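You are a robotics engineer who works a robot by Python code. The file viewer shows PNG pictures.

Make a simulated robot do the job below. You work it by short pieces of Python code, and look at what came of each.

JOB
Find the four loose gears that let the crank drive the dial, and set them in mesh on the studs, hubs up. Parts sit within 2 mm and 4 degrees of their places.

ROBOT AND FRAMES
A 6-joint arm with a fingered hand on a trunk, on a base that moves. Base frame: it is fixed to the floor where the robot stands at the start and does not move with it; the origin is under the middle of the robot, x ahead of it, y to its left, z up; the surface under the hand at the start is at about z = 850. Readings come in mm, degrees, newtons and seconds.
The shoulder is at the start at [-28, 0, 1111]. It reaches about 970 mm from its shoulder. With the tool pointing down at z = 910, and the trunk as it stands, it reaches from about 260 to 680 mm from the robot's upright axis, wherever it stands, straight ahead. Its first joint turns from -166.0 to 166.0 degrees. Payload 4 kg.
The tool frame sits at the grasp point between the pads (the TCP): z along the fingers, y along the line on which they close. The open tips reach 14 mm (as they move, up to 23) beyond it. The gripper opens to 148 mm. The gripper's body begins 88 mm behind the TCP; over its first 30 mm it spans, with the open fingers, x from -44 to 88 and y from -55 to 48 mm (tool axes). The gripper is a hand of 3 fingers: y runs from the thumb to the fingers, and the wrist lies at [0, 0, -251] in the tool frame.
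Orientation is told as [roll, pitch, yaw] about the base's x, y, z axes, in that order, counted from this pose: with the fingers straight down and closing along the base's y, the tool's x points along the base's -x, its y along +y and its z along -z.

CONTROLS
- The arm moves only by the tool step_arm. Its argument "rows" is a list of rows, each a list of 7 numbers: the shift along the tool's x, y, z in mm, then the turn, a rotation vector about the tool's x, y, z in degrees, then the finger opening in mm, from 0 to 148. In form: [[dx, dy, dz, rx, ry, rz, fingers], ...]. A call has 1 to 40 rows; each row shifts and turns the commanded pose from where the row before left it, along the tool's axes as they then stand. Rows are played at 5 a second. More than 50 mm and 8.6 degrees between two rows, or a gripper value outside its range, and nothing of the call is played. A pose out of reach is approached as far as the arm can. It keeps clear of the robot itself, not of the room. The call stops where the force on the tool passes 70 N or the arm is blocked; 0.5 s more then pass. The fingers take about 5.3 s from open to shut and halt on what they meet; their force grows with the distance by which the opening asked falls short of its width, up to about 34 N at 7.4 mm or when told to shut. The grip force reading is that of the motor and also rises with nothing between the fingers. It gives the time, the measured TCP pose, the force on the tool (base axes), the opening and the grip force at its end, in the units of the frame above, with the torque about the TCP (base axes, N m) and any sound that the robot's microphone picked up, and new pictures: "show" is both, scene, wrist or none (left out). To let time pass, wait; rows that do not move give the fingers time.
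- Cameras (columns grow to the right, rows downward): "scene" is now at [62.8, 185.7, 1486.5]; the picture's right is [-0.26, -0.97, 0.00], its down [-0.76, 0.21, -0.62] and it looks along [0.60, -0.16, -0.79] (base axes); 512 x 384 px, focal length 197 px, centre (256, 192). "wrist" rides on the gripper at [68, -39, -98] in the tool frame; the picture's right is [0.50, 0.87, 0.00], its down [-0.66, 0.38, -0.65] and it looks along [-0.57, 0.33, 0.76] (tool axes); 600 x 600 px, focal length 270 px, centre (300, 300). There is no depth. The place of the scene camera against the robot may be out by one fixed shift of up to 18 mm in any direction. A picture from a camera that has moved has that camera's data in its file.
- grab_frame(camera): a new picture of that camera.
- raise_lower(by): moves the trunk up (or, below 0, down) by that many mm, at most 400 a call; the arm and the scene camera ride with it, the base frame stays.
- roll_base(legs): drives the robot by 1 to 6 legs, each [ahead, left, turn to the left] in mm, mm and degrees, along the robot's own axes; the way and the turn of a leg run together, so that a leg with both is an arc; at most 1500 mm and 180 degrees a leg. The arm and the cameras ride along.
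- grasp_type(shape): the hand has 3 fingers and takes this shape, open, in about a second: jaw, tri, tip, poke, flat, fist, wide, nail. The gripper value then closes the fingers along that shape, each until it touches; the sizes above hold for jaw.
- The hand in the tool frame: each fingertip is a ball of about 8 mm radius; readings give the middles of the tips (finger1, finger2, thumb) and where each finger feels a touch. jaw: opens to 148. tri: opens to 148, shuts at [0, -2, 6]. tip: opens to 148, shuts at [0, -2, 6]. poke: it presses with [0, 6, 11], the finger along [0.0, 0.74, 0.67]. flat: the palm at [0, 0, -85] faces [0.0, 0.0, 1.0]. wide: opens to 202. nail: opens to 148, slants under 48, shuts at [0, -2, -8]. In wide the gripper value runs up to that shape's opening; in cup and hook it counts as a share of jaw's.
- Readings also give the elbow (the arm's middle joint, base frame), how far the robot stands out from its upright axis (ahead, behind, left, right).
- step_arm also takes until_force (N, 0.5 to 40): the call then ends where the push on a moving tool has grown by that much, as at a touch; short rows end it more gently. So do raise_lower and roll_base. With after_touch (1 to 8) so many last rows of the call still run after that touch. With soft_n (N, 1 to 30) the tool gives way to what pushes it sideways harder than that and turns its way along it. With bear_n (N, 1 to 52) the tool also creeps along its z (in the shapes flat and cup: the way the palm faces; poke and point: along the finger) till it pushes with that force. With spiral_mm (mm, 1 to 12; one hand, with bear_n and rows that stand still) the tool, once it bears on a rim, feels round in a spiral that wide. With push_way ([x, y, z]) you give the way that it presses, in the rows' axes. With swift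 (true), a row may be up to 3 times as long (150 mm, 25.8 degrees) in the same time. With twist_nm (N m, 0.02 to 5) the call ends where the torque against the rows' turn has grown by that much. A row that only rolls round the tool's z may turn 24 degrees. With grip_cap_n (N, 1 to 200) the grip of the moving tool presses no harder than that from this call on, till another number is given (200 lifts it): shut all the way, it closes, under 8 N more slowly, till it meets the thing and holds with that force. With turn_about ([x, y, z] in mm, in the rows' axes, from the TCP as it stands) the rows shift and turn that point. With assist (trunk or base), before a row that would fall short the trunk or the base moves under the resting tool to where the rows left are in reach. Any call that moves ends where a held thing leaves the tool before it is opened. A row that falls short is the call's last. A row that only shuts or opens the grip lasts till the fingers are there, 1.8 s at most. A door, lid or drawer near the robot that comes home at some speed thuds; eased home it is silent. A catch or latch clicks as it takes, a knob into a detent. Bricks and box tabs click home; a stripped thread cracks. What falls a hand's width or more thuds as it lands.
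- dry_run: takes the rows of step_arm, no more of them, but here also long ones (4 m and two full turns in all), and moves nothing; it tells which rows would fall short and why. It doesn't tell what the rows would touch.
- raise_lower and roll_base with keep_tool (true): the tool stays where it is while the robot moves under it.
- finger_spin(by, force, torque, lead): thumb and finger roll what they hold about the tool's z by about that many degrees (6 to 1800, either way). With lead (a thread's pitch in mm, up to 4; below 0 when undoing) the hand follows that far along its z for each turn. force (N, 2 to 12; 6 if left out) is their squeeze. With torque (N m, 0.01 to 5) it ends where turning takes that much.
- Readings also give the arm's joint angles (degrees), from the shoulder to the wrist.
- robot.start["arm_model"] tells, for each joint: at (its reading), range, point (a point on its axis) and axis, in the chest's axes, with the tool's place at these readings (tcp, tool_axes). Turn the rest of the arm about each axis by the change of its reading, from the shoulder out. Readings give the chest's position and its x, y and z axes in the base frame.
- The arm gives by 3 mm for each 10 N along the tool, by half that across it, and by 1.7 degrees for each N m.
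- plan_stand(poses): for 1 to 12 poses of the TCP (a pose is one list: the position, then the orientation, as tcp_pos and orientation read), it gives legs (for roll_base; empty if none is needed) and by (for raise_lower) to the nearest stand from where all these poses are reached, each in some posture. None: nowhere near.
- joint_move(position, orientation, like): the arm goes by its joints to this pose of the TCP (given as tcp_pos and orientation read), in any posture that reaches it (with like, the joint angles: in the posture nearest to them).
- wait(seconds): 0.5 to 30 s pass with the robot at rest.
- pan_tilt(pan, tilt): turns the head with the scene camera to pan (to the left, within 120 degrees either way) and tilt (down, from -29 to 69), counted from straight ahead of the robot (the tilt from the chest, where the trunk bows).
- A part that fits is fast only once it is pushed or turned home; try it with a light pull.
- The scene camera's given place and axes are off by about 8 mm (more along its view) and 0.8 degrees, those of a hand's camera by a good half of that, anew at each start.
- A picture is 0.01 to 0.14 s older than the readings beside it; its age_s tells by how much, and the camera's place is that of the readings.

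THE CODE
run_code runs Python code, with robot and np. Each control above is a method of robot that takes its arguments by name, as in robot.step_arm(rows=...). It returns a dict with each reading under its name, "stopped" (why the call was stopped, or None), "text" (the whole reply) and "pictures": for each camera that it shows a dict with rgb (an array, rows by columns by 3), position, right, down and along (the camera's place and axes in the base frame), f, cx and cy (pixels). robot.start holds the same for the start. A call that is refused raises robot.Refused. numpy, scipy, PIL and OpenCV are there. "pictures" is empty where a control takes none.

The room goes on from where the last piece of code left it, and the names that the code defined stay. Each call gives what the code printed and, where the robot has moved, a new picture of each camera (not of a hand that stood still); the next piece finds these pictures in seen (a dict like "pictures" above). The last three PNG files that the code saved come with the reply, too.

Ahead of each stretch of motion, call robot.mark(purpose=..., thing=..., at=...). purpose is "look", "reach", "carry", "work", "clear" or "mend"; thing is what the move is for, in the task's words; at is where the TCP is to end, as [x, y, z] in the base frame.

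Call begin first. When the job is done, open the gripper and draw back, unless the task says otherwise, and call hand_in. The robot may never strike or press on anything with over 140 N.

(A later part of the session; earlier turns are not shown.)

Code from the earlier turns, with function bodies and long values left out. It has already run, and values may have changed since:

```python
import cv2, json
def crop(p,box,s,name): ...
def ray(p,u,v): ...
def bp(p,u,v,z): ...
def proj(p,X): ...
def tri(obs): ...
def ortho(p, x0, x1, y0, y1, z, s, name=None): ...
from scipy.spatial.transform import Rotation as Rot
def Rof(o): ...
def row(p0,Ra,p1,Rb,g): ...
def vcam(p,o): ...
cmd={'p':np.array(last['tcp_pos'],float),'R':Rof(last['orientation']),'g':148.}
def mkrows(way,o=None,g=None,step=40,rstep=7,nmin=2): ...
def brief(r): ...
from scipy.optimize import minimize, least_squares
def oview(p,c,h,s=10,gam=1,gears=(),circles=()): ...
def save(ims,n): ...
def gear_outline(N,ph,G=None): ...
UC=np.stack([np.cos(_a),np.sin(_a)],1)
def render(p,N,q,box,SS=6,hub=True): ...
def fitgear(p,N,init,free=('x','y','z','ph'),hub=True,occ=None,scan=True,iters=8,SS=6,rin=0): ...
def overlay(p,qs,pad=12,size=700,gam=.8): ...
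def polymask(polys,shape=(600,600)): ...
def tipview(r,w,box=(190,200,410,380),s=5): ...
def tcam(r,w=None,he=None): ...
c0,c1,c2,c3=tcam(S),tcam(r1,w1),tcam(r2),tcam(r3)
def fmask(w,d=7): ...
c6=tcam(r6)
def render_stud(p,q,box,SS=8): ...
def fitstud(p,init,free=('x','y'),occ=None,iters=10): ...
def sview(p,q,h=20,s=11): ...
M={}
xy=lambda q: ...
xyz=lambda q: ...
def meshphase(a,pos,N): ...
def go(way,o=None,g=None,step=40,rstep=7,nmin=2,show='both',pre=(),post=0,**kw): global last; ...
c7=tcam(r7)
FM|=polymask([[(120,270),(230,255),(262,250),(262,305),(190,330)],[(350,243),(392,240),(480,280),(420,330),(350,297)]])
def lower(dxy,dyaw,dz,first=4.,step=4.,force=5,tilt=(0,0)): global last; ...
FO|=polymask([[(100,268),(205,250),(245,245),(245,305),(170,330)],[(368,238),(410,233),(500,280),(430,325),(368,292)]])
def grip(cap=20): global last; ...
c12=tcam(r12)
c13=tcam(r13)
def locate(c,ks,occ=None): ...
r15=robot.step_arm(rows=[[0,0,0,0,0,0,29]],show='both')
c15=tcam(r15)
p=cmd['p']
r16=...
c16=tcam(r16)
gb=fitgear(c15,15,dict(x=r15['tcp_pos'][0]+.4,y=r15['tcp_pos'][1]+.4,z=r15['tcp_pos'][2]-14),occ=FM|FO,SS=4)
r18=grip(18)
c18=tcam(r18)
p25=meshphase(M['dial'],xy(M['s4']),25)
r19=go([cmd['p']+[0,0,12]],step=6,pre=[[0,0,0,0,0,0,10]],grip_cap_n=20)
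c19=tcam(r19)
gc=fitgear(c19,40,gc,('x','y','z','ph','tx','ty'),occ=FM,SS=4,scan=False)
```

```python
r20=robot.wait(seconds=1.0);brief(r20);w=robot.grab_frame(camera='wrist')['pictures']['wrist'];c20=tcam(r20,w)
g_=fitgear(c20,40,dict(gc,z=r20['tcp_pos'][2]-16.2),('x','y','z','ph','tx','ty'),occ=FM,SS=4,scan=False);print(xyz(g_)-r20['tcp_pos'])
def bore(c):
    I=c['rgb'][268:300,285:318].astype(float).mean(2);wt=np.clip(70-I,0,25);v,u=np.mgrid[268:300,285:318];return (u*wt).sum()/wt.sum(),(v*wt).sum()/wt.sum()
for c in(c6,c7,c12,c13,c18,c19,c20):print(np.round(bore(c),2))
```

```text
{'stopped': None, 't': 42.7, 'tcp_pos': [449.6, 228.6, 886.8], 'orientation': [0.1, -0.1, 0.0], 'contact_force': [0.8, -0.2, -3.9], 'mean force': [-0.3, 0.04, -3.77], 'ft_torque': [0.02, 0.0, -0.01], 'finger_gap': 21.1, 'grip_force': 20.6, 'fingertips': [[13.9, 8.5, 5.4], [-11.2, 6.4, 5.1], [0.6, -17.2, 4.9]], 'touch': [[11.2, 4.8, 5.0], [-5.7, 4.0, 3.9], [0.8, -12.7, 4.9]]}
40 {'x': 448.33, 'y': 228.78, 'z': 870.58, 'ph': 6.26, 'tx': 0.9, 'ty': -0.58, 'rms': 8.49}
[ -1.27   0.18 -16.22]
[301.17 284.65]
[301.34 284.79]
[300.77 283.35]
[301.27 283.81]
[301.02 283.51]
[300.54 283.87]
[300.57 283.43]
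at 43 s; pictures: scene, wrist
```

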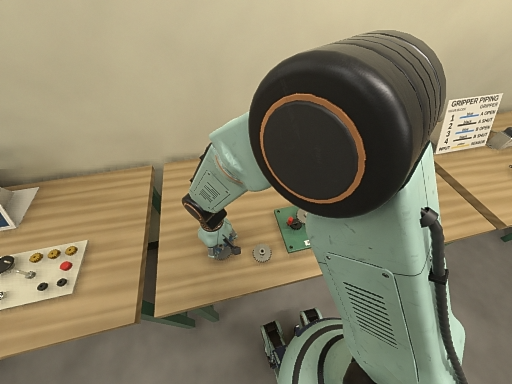

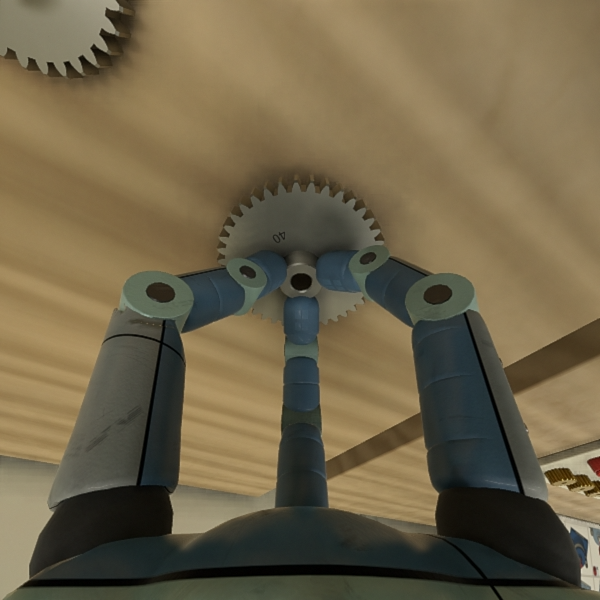

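```python
p=cmd['p'].copy();tg=[468.6,-179.3]
way=[[p[0],p[1],1020],[tg[0],tg[1],1030],[tg[0],tg[1],928]]
t=np.linspace(0,1,21)[:,None];C=np.vstack([p,way]);B=(1-t)**3*C[0]+3*t*(1-t)**2*C[1]+3*t*t*(1-t)*C[2]+t**3*C[3]
assert B[(B[:,1]<60)&(B[:,1]>-80),2].min()>975
r21=go(way,[0,0,-29],step=28,post=1);c21=tcam(r21)
gc=fitgear(c21,40,dict(x=r21['tcp_pos'][0]-1,y=r21['tcp_pos'][1]+.7,z=r21['tcp_pos'][2]-16.2),occ=FM,SS=4)
gc=fitgear(c21,40,gc,('x','y','z','ph','tx','ty'),occ=FM,SS=4,scan=False);print(xyz(gc)-r21['tcp_pos'])
d=locate(c21,['s4'],FM)
def shifted(k,d,z=879.5): return dict(M[k],x=M[k]['x']+d[0],y=M[k]['y']+d[1],z=z+d[2],rh=10.5,rb=5.)
oc=FM|polymask([proj(c21,np.c_[UC*43+xy(gc),np.full(48,gc['z']+dz)]) for dz in(0,-10)])
v15=fitgear(c21,15,shifted('g15',d),('x','y','ph'),occ=oc,scan=False);print(xy(v15)-xy(M['s2']))
od=FM|cv2.dilate(cv2.morphologyEx((c21['rgb'].min(2)>150).astype(np.uint8),cv2.MORPH_CLOSE,np.ones((31,31),np.uint8)),np.ones((15,15),np.uint8))
vd=fitgear(c21,30,shifted('dial',d),hub=False,occ=od,rin=22,scan=False,SS=4);print(xyz(vd)-xyz(M['dial']))
save([overlay(c21,[gc,v15]),overlay(c21,vd,gam=.5)],'a.png')
```

```text
{'stopped': None, 't': 47.7, 'tcp_pos': [466.5, -178.5, 927.4], 'orientation': [0.0, 0.0, -28.9], 'contact_force': [0.0, 0.3, -5.0], 'ft_torque': [-0.01, -0.02, -0.02], 'finger_gap': 21.4, 'grip_force': 19.7, 'fingertips': [[15.0, 7.8, 5.2], [-10.3, 5.6, 3.1], [-0.5, -15.8, 6.0]], 'touch': [[11.1, 4.0, 4.9], [-5.6, 3.9, 3.3], [1.5, -12.3, 5.2]], "joints allow a turn about the tool's z of": [260.0, -80.0]}
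40 {'x': 464.85, 'y': -177.6, 'z': 911.17, 'ph': 7.67, 'rms': 10.4}
40 {'x': 464.96, 'y': -177.69, 'z': 911.41, 'ph': 7.41, 'tx': -0.63, 'ty': -0.94, 'rms': 10.21}
[ -1.54   0.81 -15.99]
stud {'x': 425.79, 'y': -230.72, 'z': 895.5, 'rms': 9.45}
stud {'x': 425.83, 'y': -230.8, 'z': 895.26, 'rms': 9.41}
s4 [-0.65  1.39  0.26]
15 {'x': 448.59, 'y': -125.76, 'z': 879.76, 'ph': -1.54, 'rms': 16.91}
[-0.75  0.97]
30 {'x': 437.9, 'y': -285.05, 'z': 879.36, 'ph': 4.08, 'rms': 7.4}
[-0.69  1.13 -0.18]
at 48 s; pictures: scene, wrist, a.png
```

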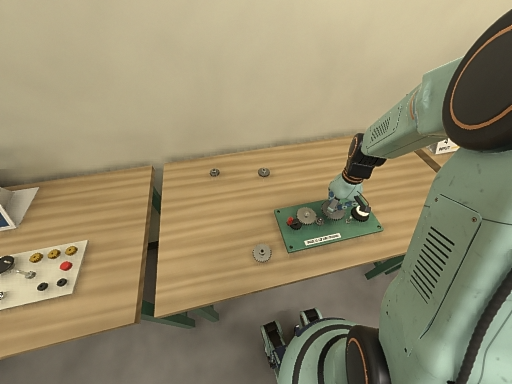

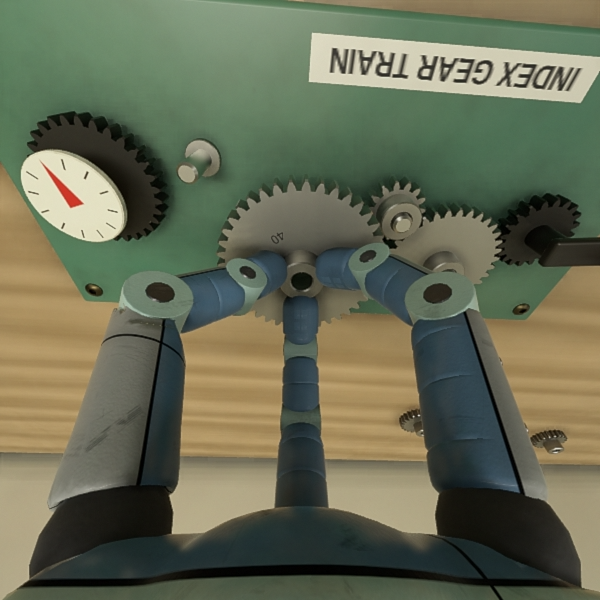

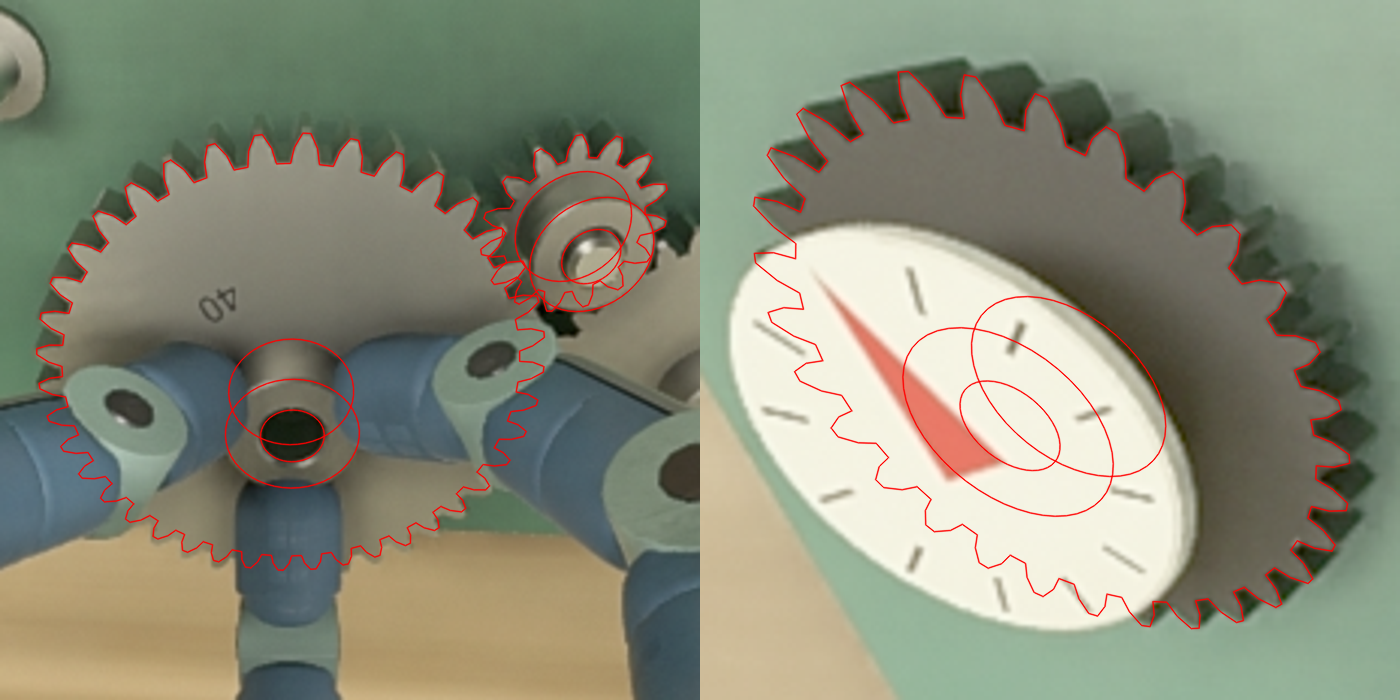

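```python
M['g15']['ph']=v15['ph'];M['dial']['ph']=4.12
r22=lower((.7,-1.0),-3.2,33.5,first=3,force=6)
c22=tcam(r22)
def state40(r,c,occ):
    g=fitgear(c,40,dict(x=r['tcp_pos'][0]-1.4,y=r['tcp_pos'][1]+.7,z=r['tcp_pos'][2]-15.5),occ=occ,SS=4)
    d=locate(c,['s4'],occ);print('gear in map',xyz(g)-d,xy(M['s3']))
    return g,d
gc,d=state40(r22,c22,FM)
save(overlay(c22,[gc,shifted('g15',d)],size=1000),'a.png')
```

```text
{'stopped': None, 't': 50.0, 'tcp_pos': [467.8, -179.3, 895.2], 'orientation': [0.0, 0.0, -32.2], 'contact_force': [-0.7, -0.8, -2.0], 'ft_torque': [-0.01, 0.06, 0.02], 'finger_gap': 21.4, 'grip_force': 19.9, 'fingertips': [[15.1, 7.7, 4.3], [-10.7, 5.2, 3.7], [-0.2, -15.4, 3.3]], 'touch': [[11.0, 4.3, 4.5], [-6.1, 4.4, 3.4], [0.4, -12.3, 4.4]], "joints allow a turn about the tool's z of": [260.0, -80.0]}
40 {'x': 466.1, 'y': -178.31, 'z': 880.53, 'ph': 3.28, 'rms': 10.26}
stud {'x': 426.57, 'y': -230.81, 'z': 895.5, 'rms': 12.18}
stud {'x': 426.33, 'y': -230.44, 'z': 896.25, 'rms': 12.1}
s4 [-0.15  1.75  1.25]
gear in map [ 466.25 -180.06  879.28] [ 466.33 -179.81]
at 50 s; pictures: scene, wrist, a.png
```

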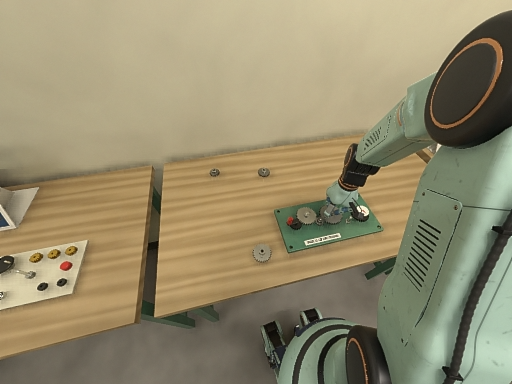

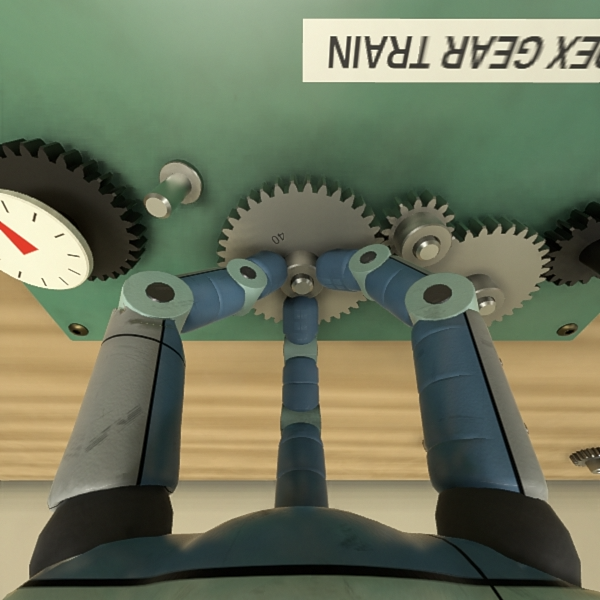

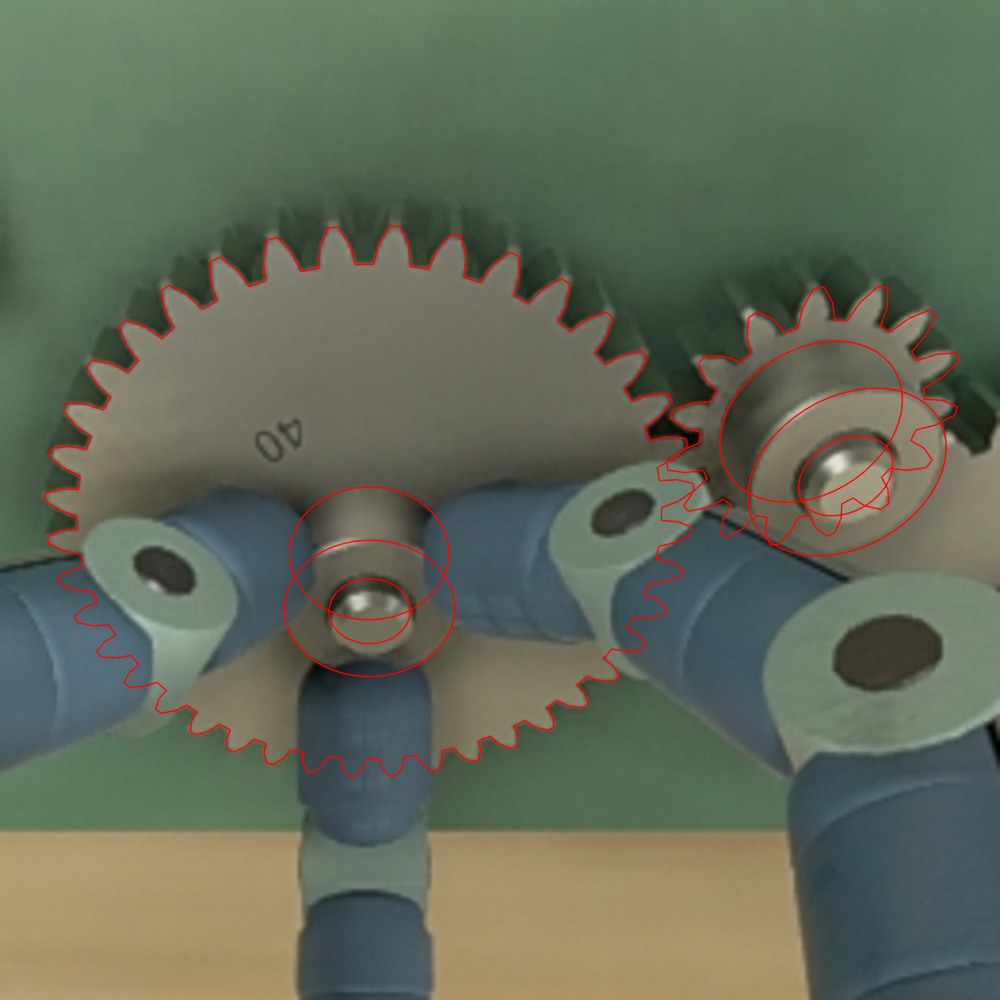

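```python
robot.mark(purpose="work",thing="40-tooth gear",at=[float(x) for x in cmd['p']])
r23=go([cmd['p']],Rot.from_euler('z',3.1,degrees=True).as_matrix()@cmd['R'],nmin=2);c23=tcam(r23)
gc,d=state40(r23,c23,FM)
v15=fitgear(c23,15,shifted('g15',d),('x','y','ph'),occ=FM|polymask([proj(c23,np.c_[UC*42+xy(gc),np.full(48,gc['z'])])]))
v35=fitgear(c23,35,shifted('g35',d),('x','y','ph'),occ=FM|polymask([proj(c23,np.c_[UC*19+xy(v15),np.full(48,v15['z']+5)])]),SS=4)
save(overlay(c23,[gc,v15,v35],size=1100),'a.png')
```

```text
{'stopped': None, 't': 50.9, 'tcp_pos': [467.8, -179.1, 895.3], 'orientation': [0.0, 0.1, -29.1], 'contact_force': [0.5, 0.7, -3.6], 'ft_torque': [0.03, -0.04, 0.02], 'finger_gap': 21.4, 'grip_force': 19.8, 'fingertips': [[15.1, 7.7, 4.3], [-10.7, 5.2, 3.7], [-0.2, -15.4, 3.3]], 'touch': [[11.1, 5.7, 5.2], [-5.7, 4.4, 4.1], [0.8, -12.5, 3.9]], "joints allow a turn about the tool's z of": [260.0, -80.0]}
40 {'x': 466.03, 'y': -178.15, 'z': 880.67, 'ph': 5.86, 'rms': 10.19}
stud {'x': 426.46, 'y': -230.68, 'z': 895.5, 'rms': 12.55}
stud {'x': 426.33, 'y': -230.47, 'z': 895.97, 'rms': 12.52}
s4 [-0.15  1.72  0.97]
gear in map [ 466.18 -179.87  879.71] [ 466.33 -179.81]
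15 {'x': 448.8, 'y': -125.2, 'z': 880.47, 'ph': 22.01, 'rms': 17.1}
35 {'x': 483.18, 'y': -88.21, 'z': 880.47, 'ph': 6.09, 'rms': 12.38}
at 51 s; pictures: scene, wrist, a.png
```

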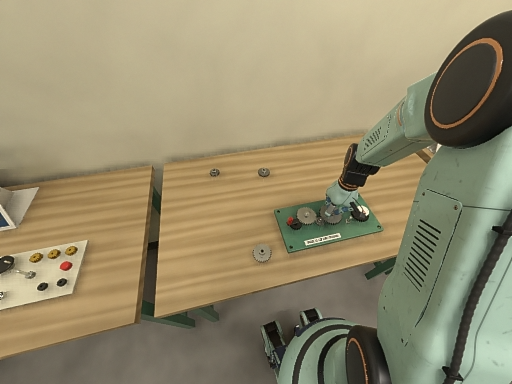

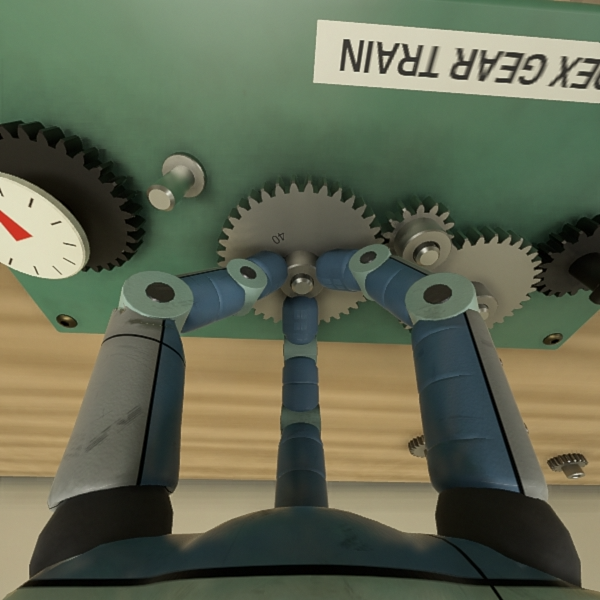

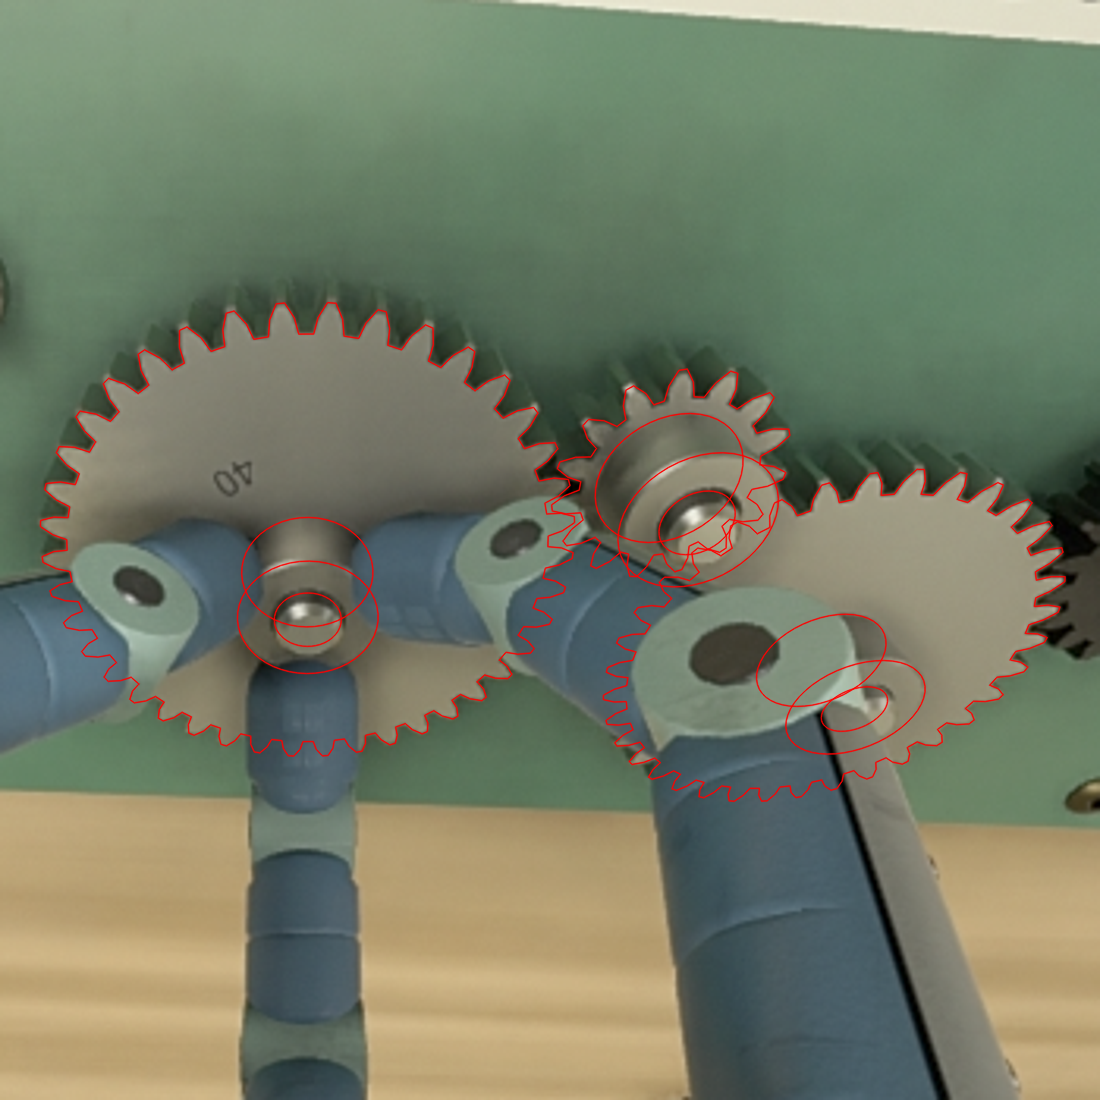

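```python
robot.mark(purpose="clear",thing="40-tooth gear",at=[469,-180,926])
r24=robot.step_arm(rows=[[0,0,0,0,0,0,29]],show='both');cmd['g']=29;brief(r24);c24=tcam(r24)
assert r24['finger_gap']>25
robot.mark(purpose="reach",thing="25-tooth gear",at=[749,-9.5,873])
p=cmd['p']
r25=go([[p[0],p[1],985],[749,-9.8,965],[749,-9.8,898]],[0,0,-35],g=36,step=42,pre=[[0,0,-10,0,0,0,36],[0,0,-22,0,0,0,36]],post=1)
c25=tcam(r25)
gc,d=state40(r24,c24,FM|FO);M['g40']=dict(gc,x=M['s3']['x'],y=M['s3']['y'])
gd=fitgear(c25,25,dict(x=748.4,y=-9.5,z=859.3),occ=FO,SS=4);print(xyz(gd)-r25['tcp_pos'])
save([overlay(c24,gc,pad=30),overlay(c25,gd)],'a.png')
```

```text
{'stopped': None, 't': 51.8, 'tcp_pos': [466.9, -178.8, 895.1], 'orientation': [0.0, 0.1, -29.1], 'contact_force': [0.7, 0.2, 0.0], 'mean force': [0.01, 0.09, -0.1], 'ft_torque': [0.02, -0.01, 0.01], 'finger_gap': 26.6, 'grip_force': 0.0, 'fingertips': [[16.9, 9.2, 5.3], [-14.3, 7.9, 3.9], [-0.3, -18.1, 5.7]], "joints allow a turn about the tool's z of": [260.0, -80.0]}
{'stopped': None, 't': 55.1, 'tcp_pos': [746.0, -9.4, 898.8], 'orientation': [-0.2, 0.0, -35.2], 'contact_force': [0.0, 0.4, 0.2], 'ft_torque': [-0.03, -0.01, 0.0], 'finger_gap': 35.0, 'grip_force': 0.1, 'fingertips': [[22.5, 13.1, 6.1], [-21.9, 13.3, 5.9], [0.1, -26.4, 6.1]], "joints allow a turn about the tool's z of": [220.0, -110.0]}
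40 {'x': 465.21, 'y': -177.83, 'z': 881.09, 'ph': 5.97, 'rms': 9.16}
stud {'x': 425.81, 'y': -230.6, 'z': 895.5, 'rms': 12.75}
stud {'x': 425.44, 'y': -230.06, 'z': 896.6, 'rms': 12.62}
s4 [-1.04  2.13  1.6 ]
gear in map [ 466.25 -179.96  879.49] [ 466.33 -179.81]
25 {'x': 747.62, 'y': -10.24, 'z': 857.6, 'ph': 2.32, 'rms': 7.69}
[  1.62  -0.84 -41.2 ]
at 55 s; pictures: scene, wrist, a.png
```

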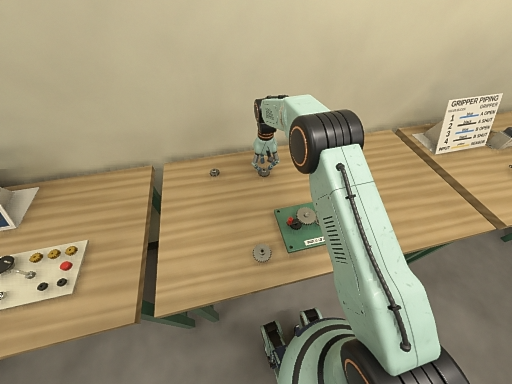

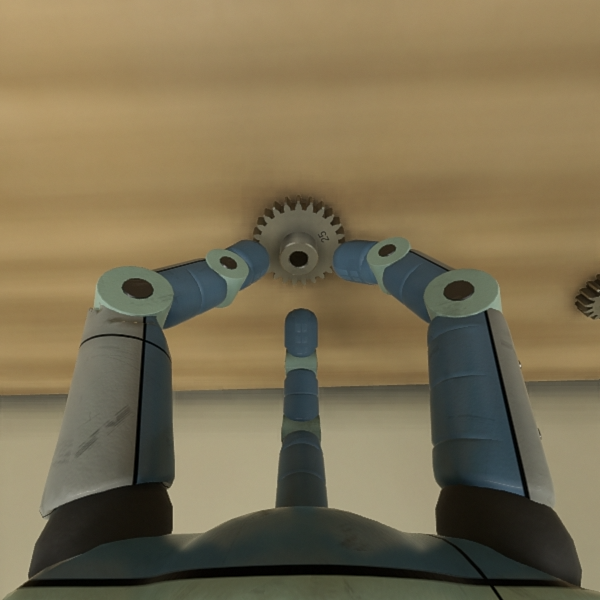

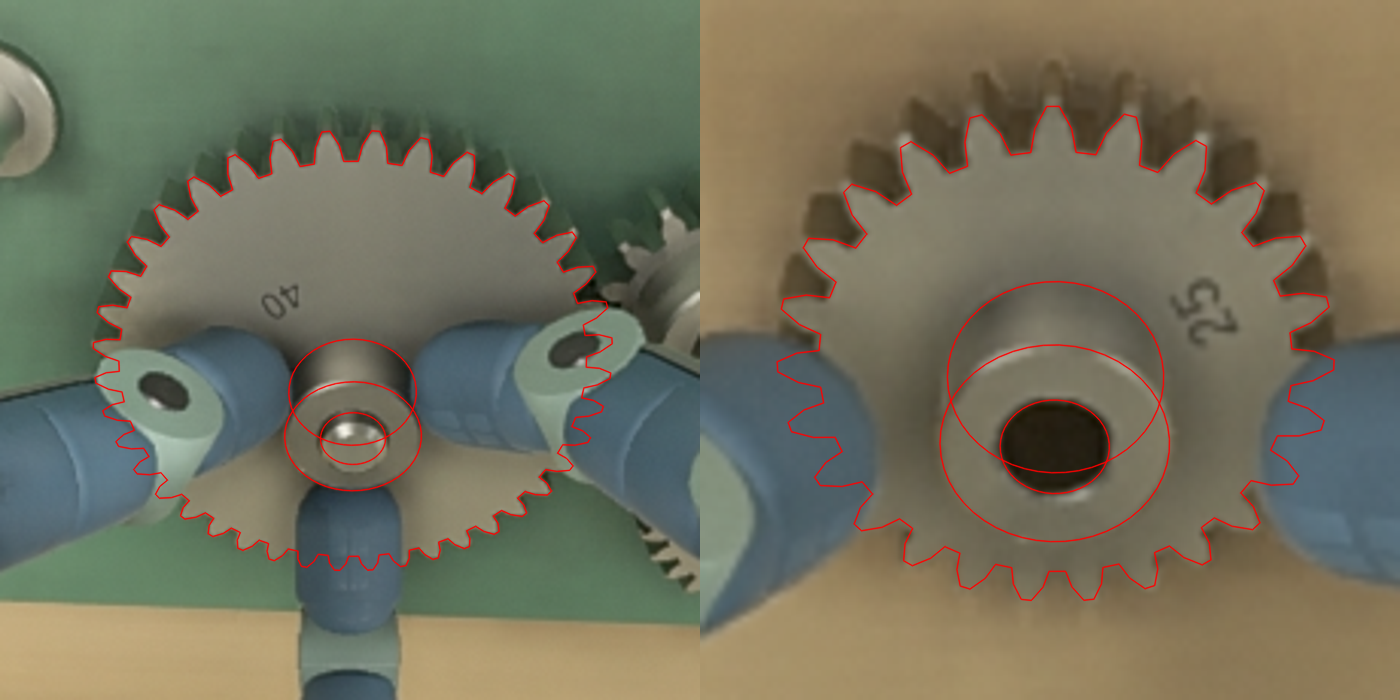

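```python
r26=go([cmd['p']+[.6,-1.1,-25.2]],g=31,step=9,until_force=5)
r27=grip(17);c27=tcam(r27)
gd=fitgear(c27,25,dict(x=r27['tcp_pos'][0]+.5,y=r27['tcp_pos'][1]+.3,z=r27['tcp_pos'][2]-14.3),occ=FM,SS=4);print(xyz(gd)-r27['tcp_pos'])
save(overlay(c27,gd,size=900),'a.png')
print(meshphase(M['dial'],xy(M['s4']),25),meshphase(M['g40'],xy(M['s4']),25))
# dial disc height and radius
for c in (c2,c21):
    m=cv2.morphologyEx((c['rgb'].min(2)>150).astype(np.uint8),cv2.MORPH_OPEN,np.ones((3,3),np.uint8));m[:,140:]=0;m[260:]=0
    if c is c2:m[150:]=0
    ct=max(cv2.findContours(m,cv2.RETR_EXTERNAL,cv2.CHAIN_APPROX_NONE)[0],key=cv2.contourArea)[:,0]+.5
    f=least_squares(lambda a:[np.linalg.norm(bp(c,u,v,a[0])[:2]-xy(M['dial']))-a[1] for u,v in ct[::4]],[900,22]);print(f.x)
```

```text
{'stopped': "stopped in row 4: the force on the tool changed by as much as was asked; the commanded pose now lies on the row's line, as far along as the tool got", 't': 56.9, 'tcp_pos': [749.3, -10.1, 876.1], 'orientation': [-0.1, 0.0, -35.2], 'contact_force': [0.4, -0.2, 1.8], 'ft_torque': [0.05, -0.01, 0.01], 'finger_gap': 31.7, 'grip_force': 0.1, 'fingertips': [[20.3, 11.1, 5.8], [-19.9, 11.7, 6.8], [0.2, -23.7, 5.7]], 'touch': [None, [-19.6, 11.8, 15.3], None], "joints allow a turn about the tool's z of": [220.0, -110.0], 'stopped in row 4': "the force on the tool changed by as much as was asked; the commanded pose now lies on the row's line, as far along as the tool got"}
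{'stopped': None, 't': 57.8, 'tcp_pos': [747.9, -10.6, 872.4], 'orientation': [-0.3, 0.0, -35.2], 'contact_force': [-0.2, 0.3, 0.1], 'mean force': [0.2, -0.13, 0.31], 'ft_torque': [-0.02, 0.0, -0.02], 'finger_gap': 24.2, 'grip_force': 14.5, 'fingertips': [[12.9, 8.9, 3.8], [-12.1, 6.7, 2.9], [-0.1, -16.7, 4.0]], 'touch': [[9.1, 5.4, 3.9], [-8.0, 2.5, 2.6], [0.7, -12.3, 3.7]], "joints allow a turn about the tool's z of": [220.0, -110.0]}
25 {'x': 748.1, 'y': -10.74, 'z': 857.22, 'ph': -0.34, 'rms': 8.62}
[  0.2   -0.14 -15.18]
4.898121241907747 5.152541691879797
[898.74  20.79]
[896.73  20.99]
at 58 s; pictures: scene, wrist, a.png
```

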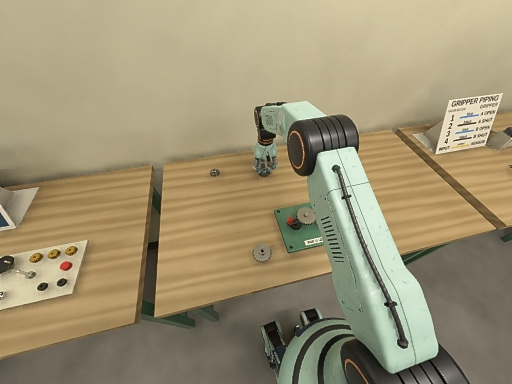

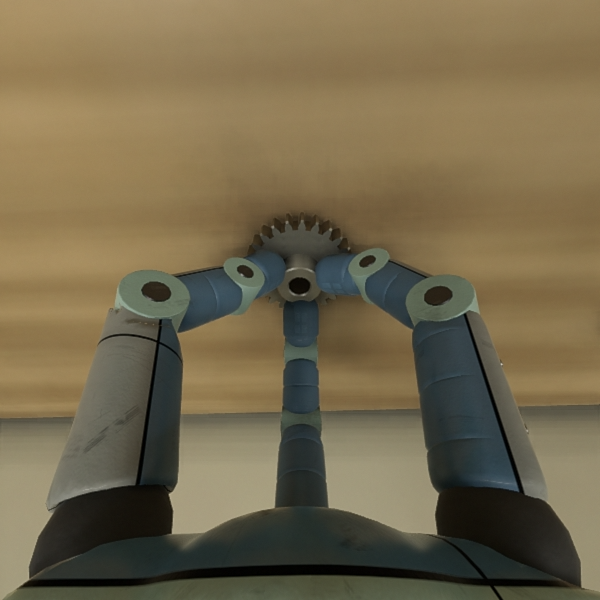

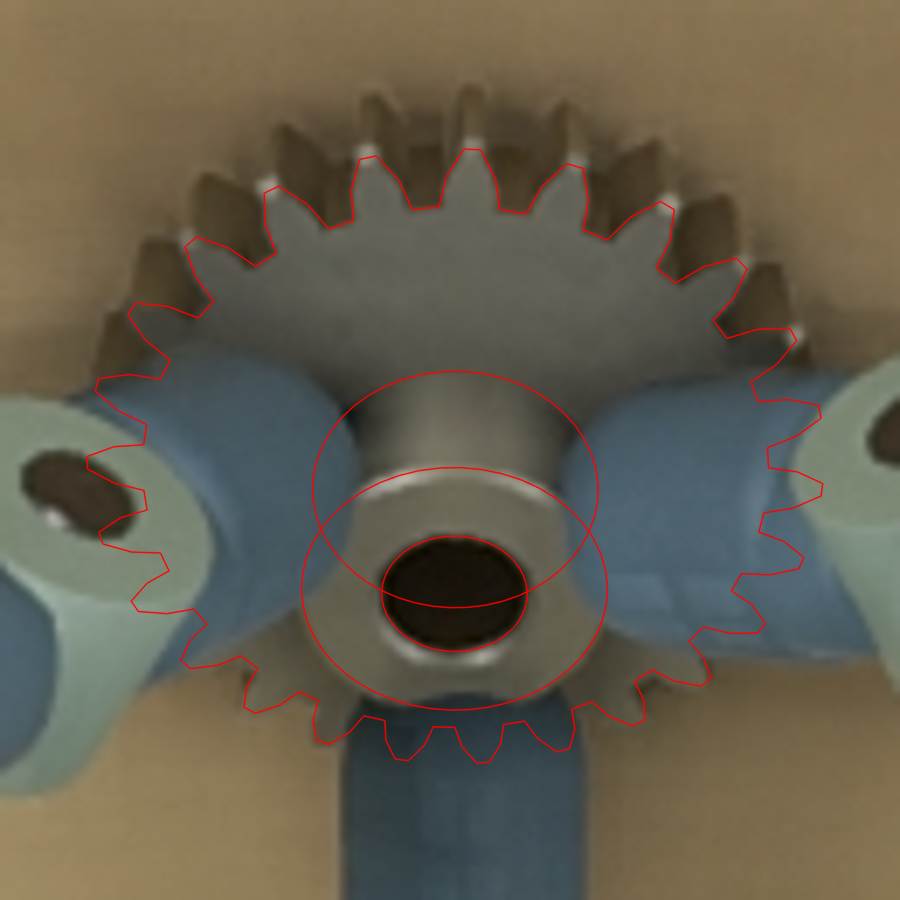

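```python
cmd['p'][2]=873.6
robot.mark(purpose="carry",thing="25-tooth gear",at=[427.6,-231.5,894])
p=cmd['p'].copy();tg=[427.6,-231.5]
r28=go([[p[0],p[1],975],[tg[0],tg[1],1000],[tg[0],tg[1],928]],[0,0,-44],step=32,pre=[[0,0,-4,0,0,0,10],[0,0,-8,0,0,0,10]],post=1);c28=tcam(r28)
gd=fitgear(c28,25,dict(x=r28['tcp_pos'][0]+.2,y=r28['tcp_pos'][1],z=r28['tcp_pos'][2]-15.2),occ=FM,SS=4);print(xyz(gd)-r28['tcp_pos'])
gd2=fitgear(c28,25,gd,('x','y','z','ph','tx','ty'),occ=FM,SS=4,scan=False)
def dialmask(c): return cv2.dilate(cv2.morphologyEx((c['rgb'].min(2)>165).astype(np.uint8),cv2.MORPH_CLOSE,np.ones((31,31),np.uint8)),np.ones((15,15),np.uint8))
oc=FM|polymask([proj(c28,np.c_[UC*28+xy(gd),np.full(48,gd['z']+dz)]) for dz in(0,-10)])
d=np.array([-.7,1.2,.3])
vd=fitgear(c28,30,shifted('dial',d),hub=False,occ=oc|dialmask(c28),rin=22,SS=4);print(xyz(vd)-xyz(M['dial']))
v40=fitgear(c28,40,shifted('g40',d),occ=oc,SS=4);print(xyz(v40)-[*xy(M['s3']),879.5])
v15=fitgear(c28,15,shifted('g15',d),('x','y','ph'),occ=oc,SS=4);print(xy(v15)-xy(M['s2']))
save(overlay(c28,[gd,vd,v40,v15],size=1200,gam=.6),'a.png')
```

```text
{'stopped': None, 't': 62.3, 'tcp_pos': [425.9, -229.6, 929.1], 'orientation': [0.0, 0.0, -44.0], 'contact_force': [0.0, 0.7, -2.3], 'ft_torque': [-0.01, 0.01, -0.02], 'finger_gap': 22.9, 'grip_force': 17.0, 'fingertips': [[14.5, 7.1, 3.6], [-12.2, 5.0, 2.8], [-0.7, -18.1, 3.7]], 'touch': [[10.3, 3.6, 3.7], [-8.2, 2.2, 3.9], [0.3, -13.0, 5.4]], "joints allow a turn about the tool's z of": [260.0, -80.0]}
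25 {'x': 424.88, 'y': -229.93, 'z': 914.12, 'ph': 6.83, 'rms': 12.52}
[ -1.02  -0.33 -14.98]
25 {'x': 424.8, 'y': -229.74, 'z': 913.93, 'ph': 7.3, 'tx': 1.12, 'ty': 1.11, 'rms': 12.68}
30 {'x': 438.97, 'y': -284.19, 'z': 880.05, 'ph': 4.26, 'rms': 6.69}
[0.37 1.98 0.51]
40 {'x': 466.25, 'y': -178.09, 'z': 880.33, 'ph': 5.92, 'rms': 11.18}
[-0.08  1.72  0.83]
15 {'x': 449.26, 'y': -124.62, 'z': 879.8, 'ph': 22.88, 'rms': 22.31}
[-0.08  2.1 ]
at 62 s; pictures: scene, wrist, a.png
```

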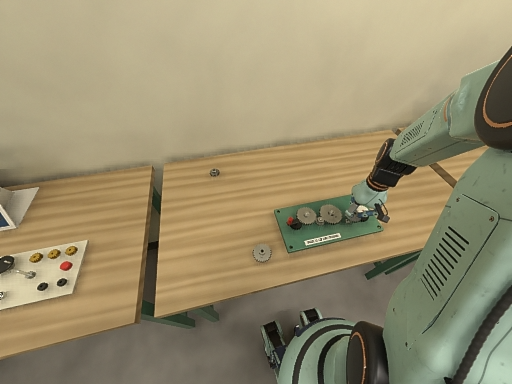

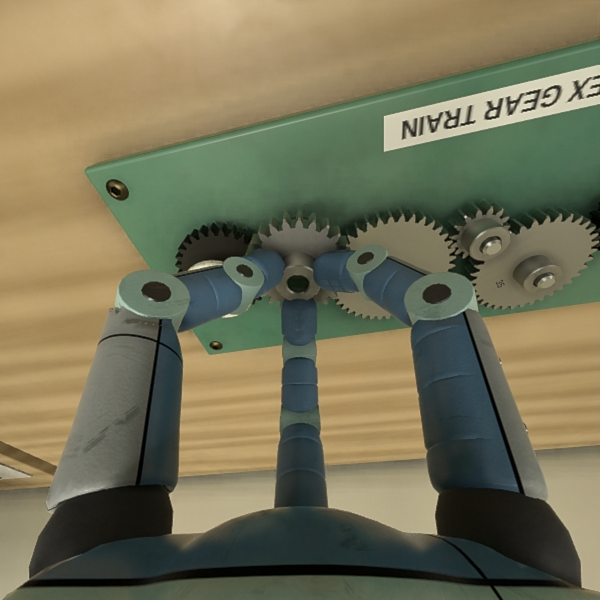

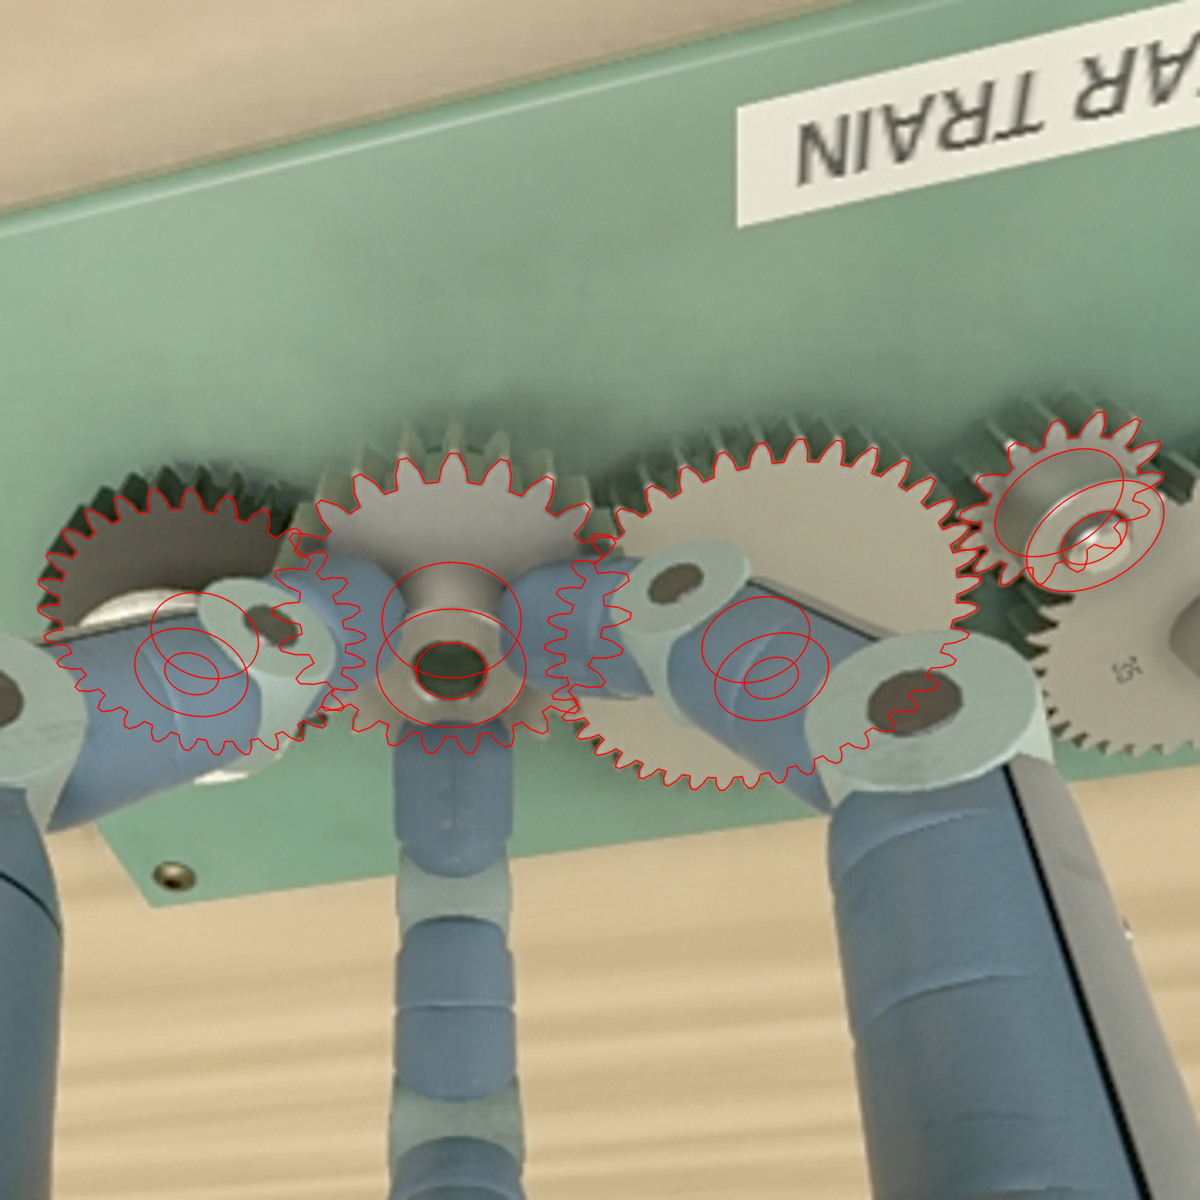

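```python
r29=lower((1.7,-.45),-1.7,35.8,first=4,force=5);c29=tcam(r29)
def state25(r,c,occ):
    g=fitgear(c,25,dict(x=r['tcp_pos'][0]-1,y=r['tcp_pos'][1]-.3,z=r['tcp_pos'][2]-14.5),occ=occ,SS=4)
    oc=occ|polymask([proj(c,np.c_[UC*27+xy(g),np.full(48,g['z'])])])
    v=fitgear(c,40,shifted('g40',[*(xy(g)-xy(M['s4'])),.5]),occ=oc,SS=4);print('rel. to 40 gear',xyz(g)-xyz(v),xy(M['s4'])-xy(M['s3']))
    return g,v
gd,v40=state25(r29,c29,FM)
save(overlay(c29,[gd,v40],size=1100,pad=40,gam=.6),'a.png')
```

```text
{'stopped': None, 't': 64.4, 'tcp_pos': [427.9, -231.3, 893.0], 'orientation': [0.0, 0.1, -45.7], 'contact_force': [0.9, 3.0, -0.4], 'ft_torque': [0.01, 0.0, -0.02], 'finger_gap': 23.6, 'grip_force': 17.3, 'fingertips': [[14.5, 7.1, 3.6], [-11.6, 6.6, 3.3], [0.4, -16.7, 3.2]], 'touch': [[10.8, 3.4, 4.3], [-7.8, 3.0, 3.6], [1.7, -11.1, 3.3]], "joints allow a turn about the tool's z of": [260.0, -80.0]}
25 {'x': 425.9, 'y': -230.81, 'z': 880.88, 'ph': 6.1, 'rms': 14.57}
40 {'x': 466.34, 'y': -178.82, 'z': 879.62, 'ph': 5.91, 'rms': 12.34}
rel. to 40 gear [-40.44 -51.99   1.26] [-39.86 -52.38]
at 64 s; pictures: scene, wrist, a.png
```

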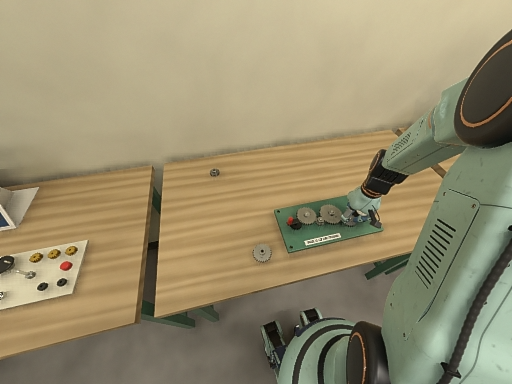

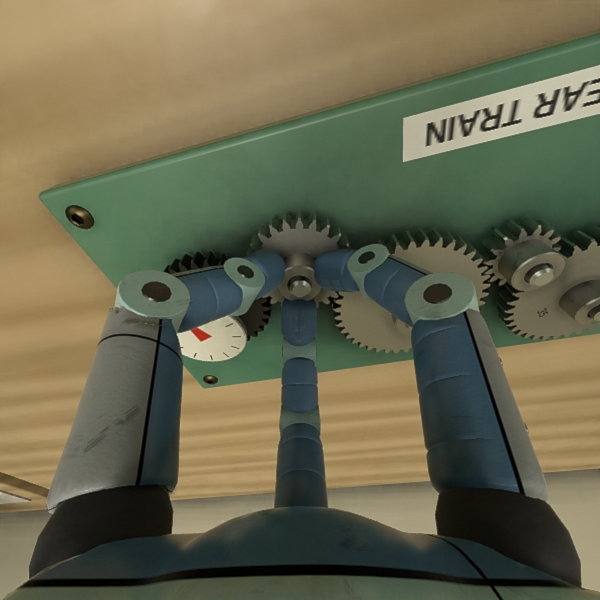

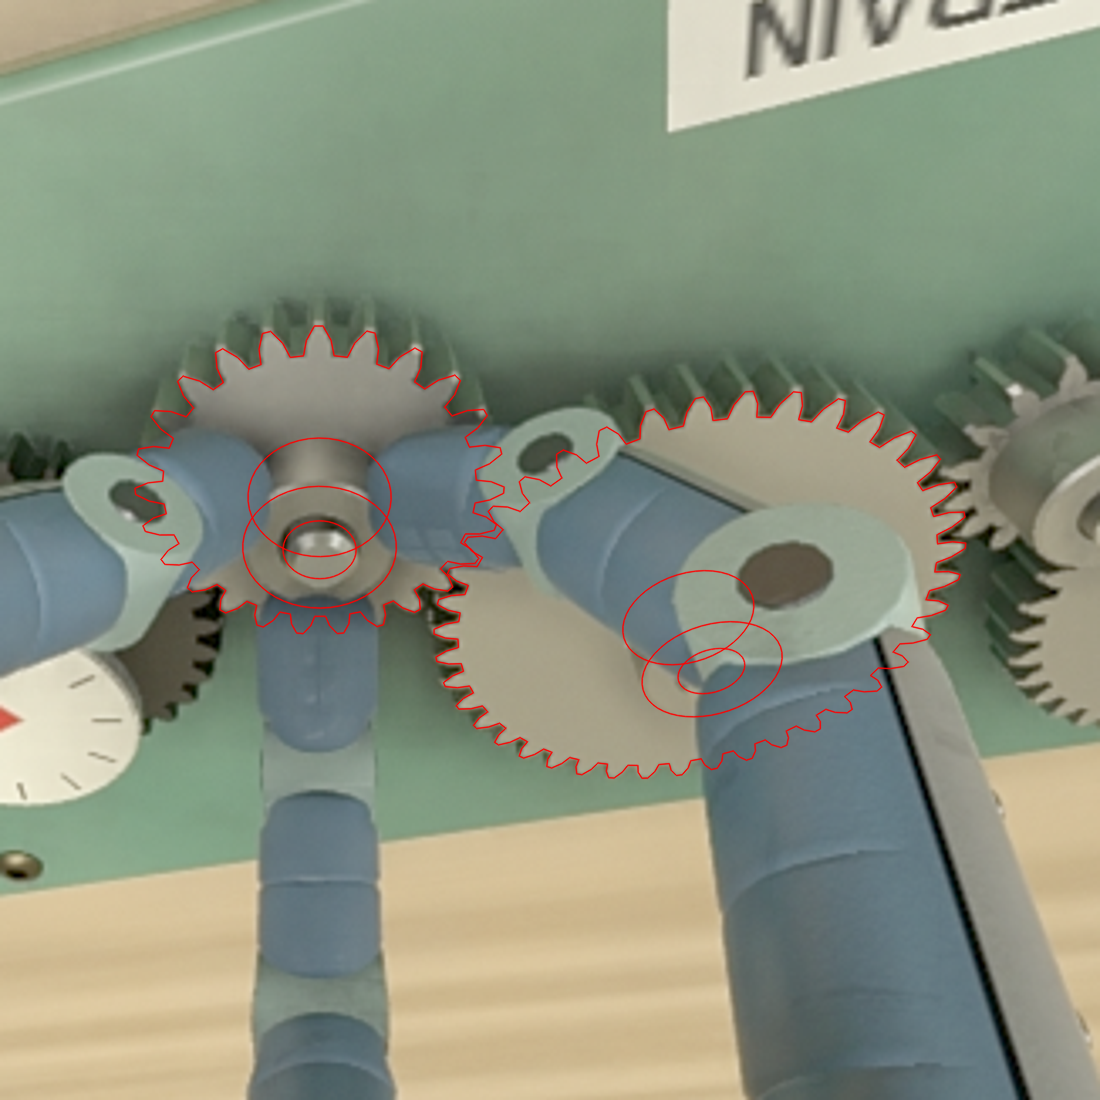

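```python
robot.mark(purpose="clear",thing="25-tooth gear",at=[455,-175,1000])
r30=robot.step_arm(rows=[[0,0,0,0,0,0,29]],show='both');cmd['g']=29;brief(r30)
assert r30['finger_gap']>25
p=cmd['p'].copy()
r31=go([[p[0],p[1],975],[455,-175,1000]],[0,0,-32],g=90,step=18,pre=[[0,0,-10,0,0,0,36],[0,0,-16,0,0,0,40]],post=2);c31=tcam(r31)
crop(c31,(50,60,550,300),3,'a.png')
ortho(c31,380,540,-330,10,880,5,'b.png');
```

```text
{'stopped': None, 't': 65.2, 'tcp_pos': [427.8, -231.5, 893.1], 'orientation': [-0.1, 0.0, -45.7], 'contact_force': [0.5, 0.6, -0.1], 'mean force': [0.37, 1.23, -0.01], 'ft_torque': [-0.02, -0.02, 0.0], 'finger_gap': 28.0, 'grip_force': 0.1, 'fingertips': [[16.2, 9.4, 4.0], [-14.7, 7.0, 4.2], [-0.1, -20.1, 4.7]], 'touch': [[10.4, 2.8, 4.1], None, None], "joints allow a turn about the tool's z of": [260.0, -80.0]}
{'stopped': None, 't': 67.7, 'tcp_pos': [454.7, -173.3, 1000.5], 'orientation': [-0.2, -0.2, -32.1], 'contact_force': [-0.7, 0.2, 0.1], 'mean force': [0.19, 0.45, -0.25], 'ft_torque': [0.01, 0.0, -0.01], 'finger_gap': 89.0, 'grip_force': 0.0, 'fingertips': [[46.8, 26.2, 5.3], [-46.0, 26.3, 5.6], [0.5, -52.3, 6.5]], "joints allow a turn about the tool's z of": [260.0, -80.0]}
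at 68 s; pictures: scene, wrist, a.png, b.png
```

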